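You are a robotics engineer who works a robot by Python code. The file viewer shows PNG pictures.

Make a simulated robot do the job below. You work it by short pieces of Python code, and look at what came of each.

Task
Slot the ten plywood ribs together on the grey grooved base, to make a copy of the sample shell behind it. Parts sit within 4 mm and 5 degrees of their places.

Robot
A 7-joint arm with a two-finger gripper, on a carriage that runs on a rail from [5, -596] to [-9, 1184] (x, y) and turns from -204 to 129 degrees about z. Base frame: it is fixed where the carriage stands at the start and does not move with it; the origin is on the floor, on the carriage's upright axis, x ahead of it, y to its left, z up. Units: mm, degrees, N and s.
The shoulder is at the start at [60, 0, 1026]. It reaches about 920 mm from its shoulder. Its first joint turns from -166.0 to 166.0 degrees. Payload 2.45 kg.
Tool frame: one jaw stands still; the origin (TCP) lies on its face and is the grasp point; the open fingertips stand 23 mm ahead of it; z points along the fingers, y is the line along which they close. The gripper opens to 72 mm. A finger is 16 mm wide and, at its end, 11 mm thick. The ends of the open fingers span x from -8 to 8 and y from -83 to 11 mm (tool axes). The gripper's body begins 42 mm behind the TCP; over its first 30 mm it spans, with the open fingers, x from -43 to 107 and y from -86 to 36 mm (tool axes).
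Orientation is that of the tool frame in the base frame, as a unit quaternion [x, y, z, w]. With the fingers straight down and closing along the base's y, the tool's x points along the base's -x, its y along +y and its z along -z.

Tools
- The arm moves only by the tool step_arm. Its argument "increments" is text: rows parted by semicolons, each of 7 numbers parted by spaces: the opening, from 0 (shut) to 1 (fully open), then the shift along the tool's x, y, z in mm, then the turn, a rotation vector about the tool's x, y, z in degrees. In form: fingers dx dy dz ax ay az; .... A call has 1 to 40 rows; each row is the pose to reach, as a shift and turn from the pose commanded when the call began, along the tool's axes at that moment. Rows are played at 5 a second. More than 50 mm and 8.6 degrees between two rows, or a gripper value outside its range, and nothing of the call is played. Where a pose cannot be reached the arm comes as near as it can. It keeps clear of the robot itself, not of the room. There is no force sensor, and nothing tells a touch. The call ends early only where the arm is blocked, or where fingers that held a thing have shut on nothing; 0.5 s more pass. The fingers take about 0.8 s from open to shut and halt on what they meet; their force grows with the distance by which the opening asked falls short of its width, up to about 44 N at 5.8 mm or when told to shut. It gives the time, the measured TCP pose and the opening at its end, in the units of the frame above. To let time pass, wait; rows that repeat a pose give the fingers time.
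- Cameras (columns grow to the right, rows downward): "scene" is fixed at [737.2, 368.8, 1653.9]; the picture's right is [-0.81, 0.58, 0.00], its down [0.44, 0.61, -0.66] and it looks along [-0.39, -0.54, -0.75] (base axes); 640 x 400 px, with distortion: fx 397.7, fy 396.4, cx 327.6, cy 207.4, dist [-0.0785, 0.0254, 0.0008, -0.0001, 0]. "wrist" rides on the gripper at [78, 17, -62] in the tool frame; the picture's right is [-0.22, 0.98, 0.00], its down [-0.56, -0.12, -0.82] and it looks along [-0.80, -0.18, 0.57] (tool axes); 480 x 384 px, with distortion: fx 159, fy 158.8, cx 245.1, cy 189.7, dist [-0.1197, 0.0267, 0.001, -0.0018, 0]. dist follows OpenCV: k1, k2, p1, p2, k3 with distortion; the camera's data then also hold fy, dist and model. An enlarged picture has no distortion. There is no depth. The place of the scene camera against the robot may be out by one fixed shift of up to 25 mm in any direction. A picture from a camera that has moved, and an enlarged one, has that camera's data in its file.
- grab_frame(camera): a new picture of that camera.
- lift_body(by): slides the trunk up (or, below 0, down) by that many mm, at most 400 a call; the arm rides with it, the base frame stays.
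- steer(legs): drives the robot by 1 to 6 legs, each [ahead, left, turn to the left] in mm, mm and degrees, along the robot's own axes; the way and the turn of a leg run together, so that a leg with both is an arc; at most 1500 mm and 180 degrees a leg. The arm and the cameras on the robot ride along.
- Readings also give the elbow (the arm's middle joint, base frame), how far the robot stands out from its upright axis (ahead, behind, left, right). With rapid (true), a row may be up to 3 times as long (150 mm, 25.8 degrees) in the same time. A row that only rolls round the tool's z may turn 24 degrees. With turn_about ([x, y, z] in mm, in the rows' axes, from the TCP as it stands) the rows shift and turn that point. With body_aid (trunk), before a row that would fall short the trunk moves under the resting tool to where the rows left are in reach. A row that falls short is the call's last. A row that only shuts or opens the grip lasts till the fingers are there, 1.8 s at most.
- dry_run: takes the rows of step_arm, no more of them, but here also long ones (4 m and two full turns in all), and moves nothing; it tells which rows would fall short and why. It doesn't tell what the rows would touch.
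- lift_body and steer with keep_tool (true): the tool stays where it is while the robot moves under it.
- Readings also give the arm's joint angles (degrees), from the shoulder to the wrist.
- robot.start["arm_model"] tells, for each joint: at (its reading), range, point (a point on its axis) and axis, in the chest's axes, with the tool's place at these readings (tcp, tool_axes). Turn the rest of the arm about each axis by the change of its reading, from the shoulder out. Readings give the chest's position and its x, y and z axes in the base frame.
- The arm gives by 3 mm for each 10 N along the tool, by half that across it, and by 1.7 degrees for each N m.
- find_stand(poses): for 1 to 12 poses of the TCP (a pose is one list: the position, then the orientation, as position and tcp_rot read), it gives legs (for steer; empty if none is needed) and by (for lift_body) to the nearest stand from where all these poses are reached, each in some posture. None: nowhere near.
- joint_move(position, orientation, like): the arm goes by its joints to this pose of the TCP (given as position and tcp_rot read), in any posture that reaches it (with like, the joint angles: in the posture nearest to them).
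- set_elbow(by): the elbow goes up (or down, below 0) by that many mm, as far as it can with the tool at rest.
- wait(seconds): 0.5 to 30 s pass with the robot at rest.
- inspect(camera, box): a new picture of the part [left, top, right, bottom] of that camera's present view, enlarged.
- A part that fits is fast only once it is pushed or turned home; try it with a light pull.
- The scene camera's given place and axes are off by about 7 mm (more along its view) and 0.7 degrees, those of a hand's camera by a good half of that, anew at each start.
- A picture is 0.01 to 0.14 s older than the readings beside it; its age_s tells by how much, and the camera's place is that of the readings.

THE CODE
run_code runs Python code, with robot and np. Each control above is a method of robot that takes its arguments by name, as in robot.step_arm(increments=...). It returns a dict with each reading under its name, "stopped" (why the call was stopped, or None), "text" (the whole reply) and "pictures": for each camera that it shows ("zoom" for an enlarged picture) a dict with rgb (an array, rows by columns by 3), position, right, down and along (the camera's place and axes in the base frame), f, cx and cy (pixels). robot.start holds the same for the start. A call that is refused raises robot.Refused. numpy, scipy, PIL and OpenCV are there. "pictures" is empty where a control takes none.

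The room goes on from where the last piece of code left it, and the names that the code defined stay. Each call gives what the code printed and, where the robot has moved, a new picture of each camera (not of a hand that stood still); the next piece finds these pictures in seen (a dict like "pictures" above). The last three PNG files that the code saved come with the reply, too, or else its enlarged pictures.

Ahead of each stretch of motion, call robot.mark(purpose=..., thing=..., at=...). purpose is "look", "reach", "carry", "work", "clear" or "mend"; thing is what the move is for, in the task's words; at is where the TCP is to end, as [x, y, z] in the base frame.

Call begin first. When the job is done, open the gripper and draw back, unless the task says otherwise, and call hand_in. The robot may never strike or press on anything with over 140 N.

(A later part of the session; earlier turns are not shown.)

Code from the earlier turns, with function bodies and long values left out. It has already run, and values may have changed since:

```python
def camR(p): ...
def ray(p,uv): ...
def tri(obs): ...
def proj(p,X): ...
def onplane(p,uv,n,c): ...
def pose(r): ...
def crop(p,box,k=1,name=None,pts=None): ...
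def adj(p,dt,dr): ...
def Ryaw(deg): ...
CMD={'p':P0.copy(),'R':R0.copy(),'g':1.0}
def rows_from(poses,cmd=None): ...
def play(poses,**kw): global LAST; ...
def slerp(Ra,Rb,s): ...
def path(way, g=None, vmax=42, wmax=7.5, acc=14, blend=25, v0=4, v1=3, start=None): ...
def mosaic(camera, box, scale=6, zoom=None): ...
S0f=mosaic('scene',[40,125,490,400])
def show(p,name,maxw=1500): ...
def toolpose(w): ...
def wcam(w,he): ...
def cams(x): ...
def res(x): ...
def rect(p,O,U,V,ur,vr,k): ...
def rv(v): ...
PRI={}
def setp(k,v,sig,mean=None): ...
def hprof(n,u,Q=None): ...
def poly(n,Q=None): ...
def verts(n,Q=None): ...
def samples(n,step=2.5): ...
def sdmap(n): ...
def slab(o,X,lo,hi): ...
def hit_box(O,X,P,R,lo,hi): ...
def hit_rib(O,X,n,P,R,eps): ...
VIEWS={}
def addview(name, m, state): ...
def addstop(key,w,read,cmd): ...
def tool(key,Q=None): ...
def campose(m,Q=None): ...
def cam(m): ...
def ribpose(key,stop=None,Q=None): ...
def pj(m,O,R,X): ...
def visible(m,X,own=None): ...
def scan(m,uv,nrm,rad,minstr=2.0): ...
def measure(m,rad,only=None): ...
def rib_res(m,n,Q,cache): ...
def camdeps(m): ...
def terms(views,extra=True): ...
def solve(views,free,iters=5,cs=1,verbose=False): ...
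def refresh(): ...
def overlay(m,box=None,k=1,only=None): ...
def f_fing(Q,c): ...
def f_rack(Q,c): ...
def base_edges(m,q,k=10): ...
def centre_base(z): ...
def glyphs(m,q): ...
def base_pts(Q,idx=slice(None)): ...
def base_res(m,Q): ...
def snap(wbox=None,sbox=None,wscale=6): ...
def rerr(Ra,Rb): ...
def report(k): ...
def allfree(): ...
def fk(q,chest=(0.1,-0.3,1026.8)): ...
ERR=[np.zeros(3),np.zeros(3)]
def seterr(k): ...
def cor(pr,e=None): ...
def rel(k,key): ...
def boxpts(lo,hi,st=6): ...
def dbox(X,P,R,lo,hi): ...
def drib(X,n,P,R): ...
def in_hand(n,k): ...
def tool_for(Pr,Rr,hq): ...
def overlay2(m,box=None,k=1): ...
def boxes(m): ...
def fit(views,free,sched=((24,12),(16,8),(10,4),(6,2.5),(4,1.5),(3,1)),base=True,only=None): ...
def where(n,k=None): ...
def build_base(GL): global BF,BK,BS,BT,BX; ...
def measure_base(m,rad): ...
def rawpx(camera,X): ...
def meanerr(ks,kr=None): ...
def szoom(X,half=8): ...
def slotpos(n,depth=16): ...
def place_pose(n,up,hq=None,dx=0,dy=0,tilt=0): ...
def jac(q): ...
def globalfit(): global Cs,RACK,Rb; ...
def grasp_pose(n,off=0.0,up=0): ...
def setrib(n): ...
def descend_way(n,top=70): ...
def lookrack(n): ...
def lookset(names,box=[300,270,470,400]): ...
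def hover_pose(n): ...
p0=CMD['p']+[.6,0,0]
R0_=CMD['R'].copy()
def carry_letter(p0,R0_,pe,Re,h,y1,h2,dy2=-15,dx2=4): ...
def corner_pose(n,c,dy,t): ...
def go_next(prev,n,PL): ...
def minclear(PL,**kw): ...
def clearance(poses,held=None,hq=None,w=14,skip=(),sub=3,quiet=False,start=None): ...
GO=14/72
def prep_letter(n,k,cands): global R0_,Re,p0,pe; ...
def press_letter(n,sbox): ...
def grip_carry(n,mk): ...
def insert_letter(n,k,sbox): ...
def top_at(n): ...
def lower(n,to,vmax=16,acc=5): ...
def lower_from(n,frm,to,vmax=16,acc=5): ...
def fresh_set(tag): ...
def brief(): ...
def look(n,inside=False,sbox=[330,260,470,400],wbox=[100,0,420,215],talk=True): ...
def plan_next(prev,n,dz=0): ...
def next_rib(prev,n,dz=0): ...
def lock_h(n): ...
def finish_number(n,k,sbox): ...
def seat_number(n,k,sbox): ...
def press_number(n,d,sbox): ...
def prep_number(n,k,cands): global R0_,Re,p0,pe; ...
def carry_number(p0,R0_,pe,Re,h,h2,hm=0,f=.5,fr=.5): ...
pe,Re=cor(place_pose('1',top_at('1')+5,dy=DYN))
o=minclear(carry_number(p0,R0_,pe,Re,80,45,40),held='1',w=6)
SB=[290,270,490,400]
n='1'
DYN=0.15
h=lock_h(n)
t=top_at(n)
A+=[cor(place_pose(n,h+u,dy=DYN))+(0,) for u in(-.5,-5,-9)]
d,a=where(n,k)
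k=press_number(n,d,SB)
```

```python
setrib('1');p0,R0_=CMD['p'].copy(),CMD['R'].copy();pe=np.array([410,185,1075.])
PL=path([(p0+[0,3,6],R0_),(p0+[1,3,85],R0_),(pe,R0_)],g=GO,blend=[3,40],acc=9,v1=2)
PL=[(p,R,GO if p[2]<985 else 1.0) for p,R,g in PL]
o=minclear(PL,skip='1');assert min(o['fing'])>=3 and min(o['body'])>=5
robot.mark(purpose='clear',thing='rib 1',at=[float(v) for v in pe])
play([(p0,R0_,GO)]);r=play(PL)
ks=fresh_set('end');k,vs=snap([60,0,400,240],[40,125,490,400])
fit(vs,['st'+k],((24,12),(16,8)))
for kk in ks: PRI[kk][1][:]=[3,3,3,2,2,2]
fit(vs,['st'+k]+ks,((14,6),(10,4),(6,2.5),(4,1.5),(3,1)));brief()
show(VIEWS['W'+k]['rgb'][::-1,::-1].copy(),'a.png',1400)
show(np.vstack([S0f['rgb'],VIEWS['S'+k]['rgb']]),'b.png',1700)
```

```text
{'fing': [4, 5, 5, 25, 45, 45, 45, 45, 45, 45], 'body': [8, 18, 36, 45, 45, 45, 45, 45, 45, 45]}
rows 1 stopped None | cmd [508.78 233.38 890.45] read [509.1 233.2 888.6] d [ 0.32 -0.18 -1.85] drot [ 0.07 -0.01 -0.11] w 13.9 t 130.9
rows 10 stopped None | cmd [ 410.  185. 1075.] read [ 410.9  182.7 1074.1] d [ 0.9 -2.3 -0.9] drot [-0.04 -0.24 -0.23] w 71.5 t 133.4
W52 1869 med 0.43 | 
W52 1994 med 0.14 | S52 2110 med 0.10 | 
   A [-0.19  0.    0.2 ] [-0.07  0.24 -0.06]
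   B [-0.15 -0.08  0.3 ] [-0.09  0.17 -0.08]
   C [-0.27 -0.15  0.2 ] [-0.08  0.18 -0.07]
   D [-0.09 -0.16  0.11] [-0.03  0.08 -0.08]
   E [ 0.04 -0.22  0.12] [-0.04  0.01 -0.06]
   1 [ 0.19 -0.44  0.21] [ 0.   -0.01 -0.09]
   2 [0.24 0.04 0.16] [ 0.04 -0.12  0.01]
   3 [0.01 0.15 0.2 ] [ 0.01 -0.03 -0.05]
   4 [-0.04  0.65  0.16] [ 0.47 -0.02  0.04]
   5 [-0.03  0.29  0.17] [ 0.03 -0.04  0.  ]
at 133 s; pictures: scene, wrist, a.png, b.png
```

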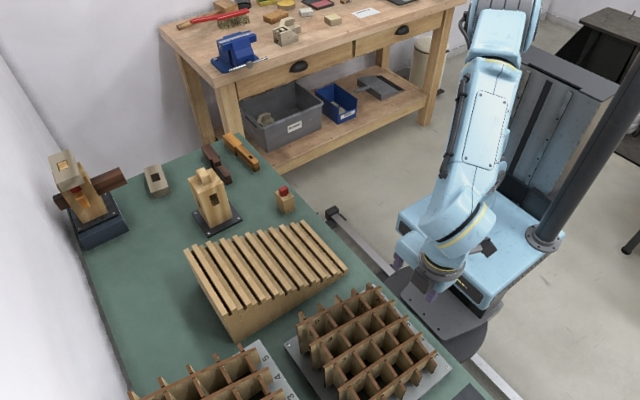

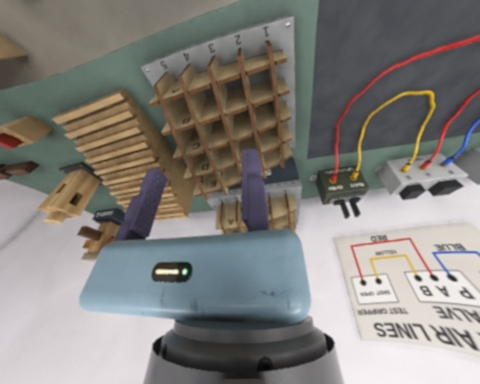

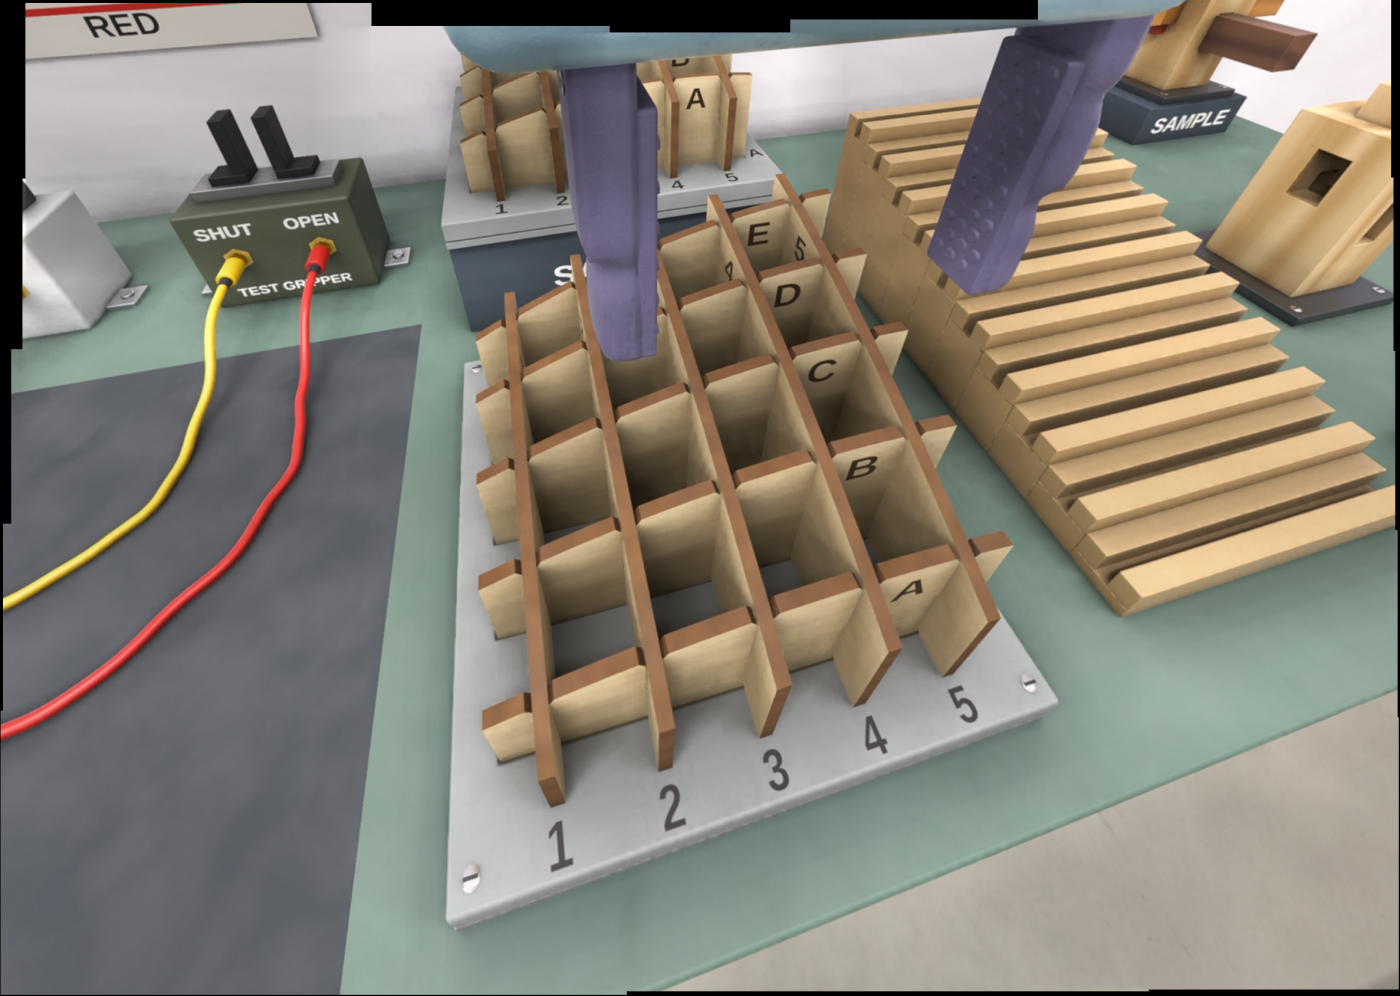

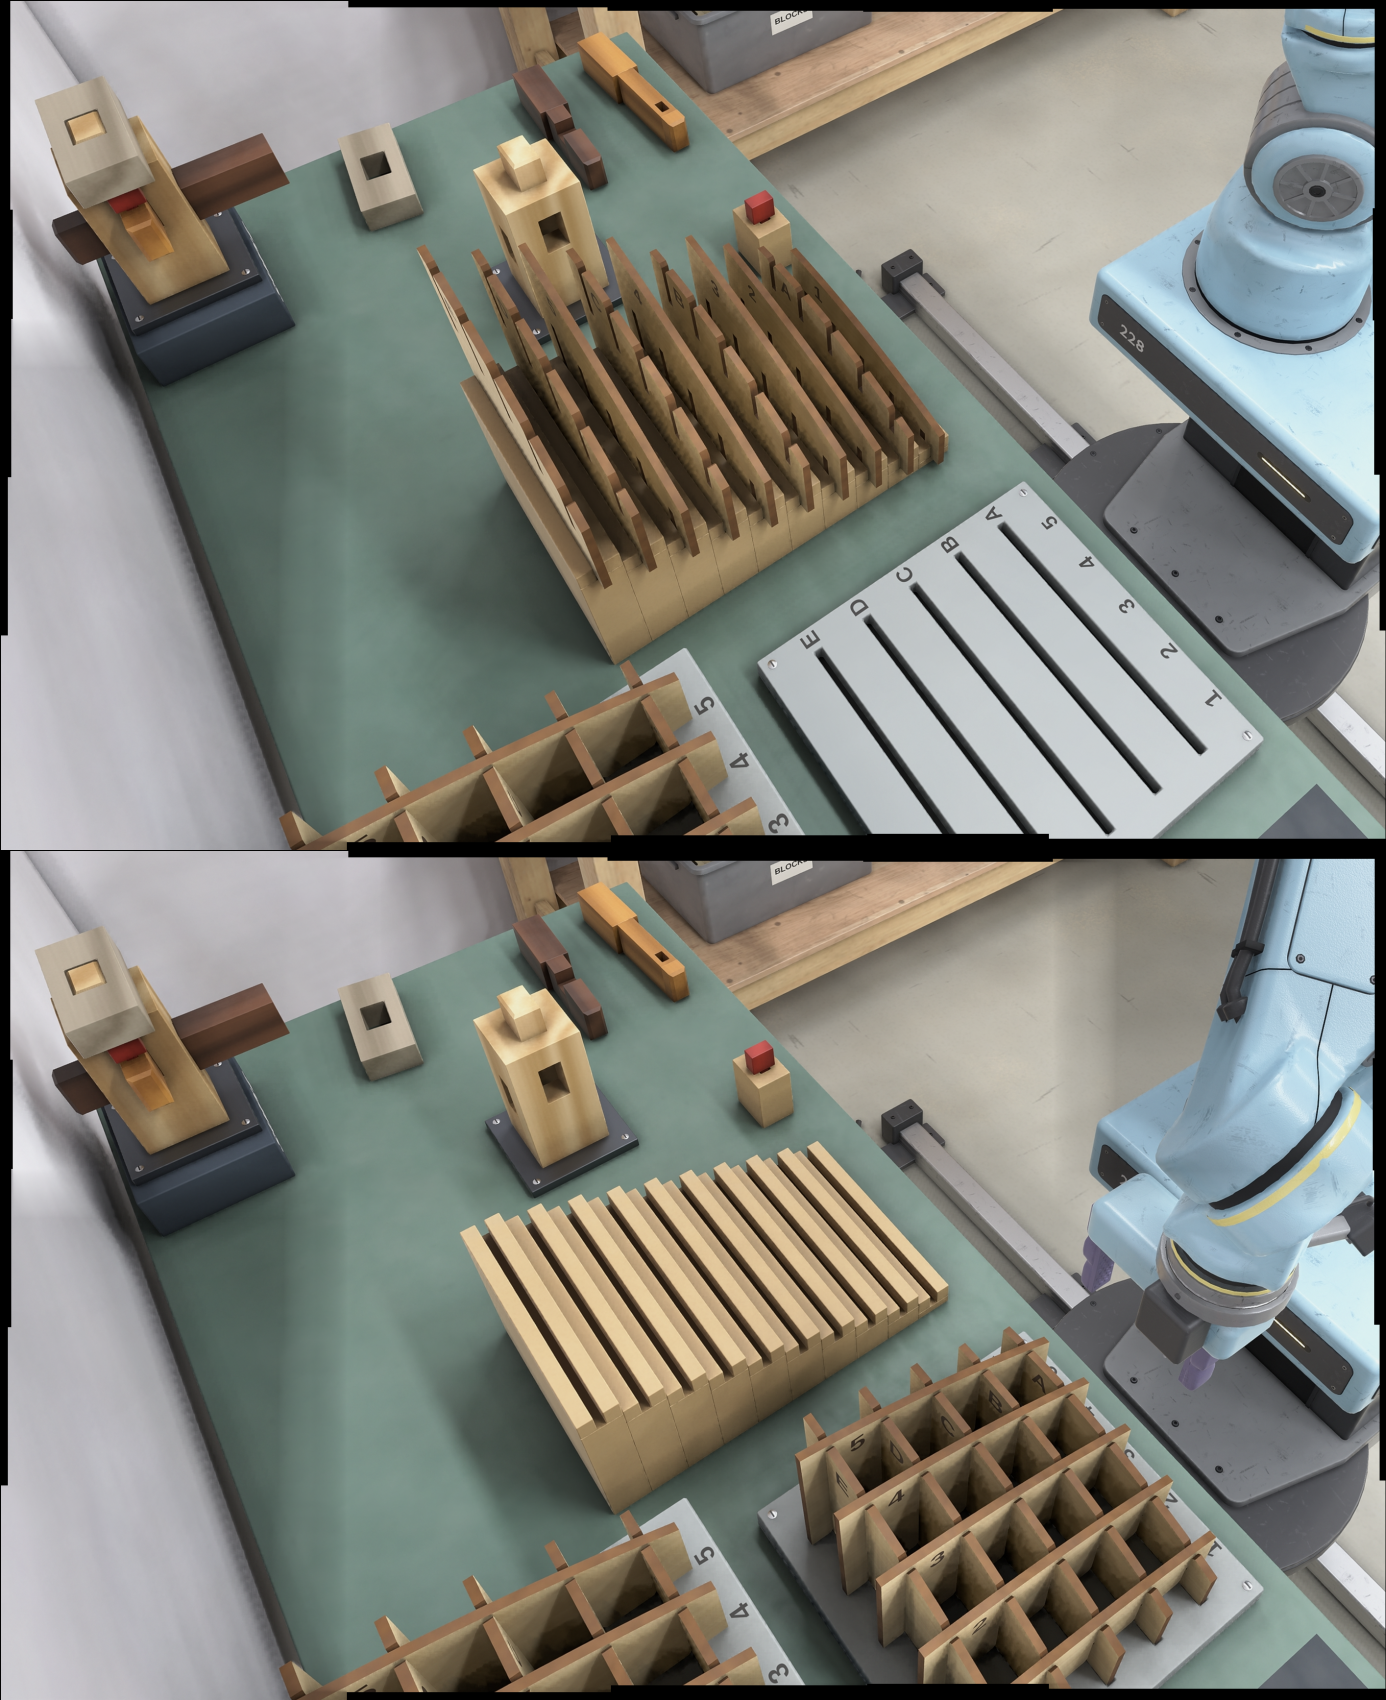

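Request:
hand_in()

```text
Handed in.
```

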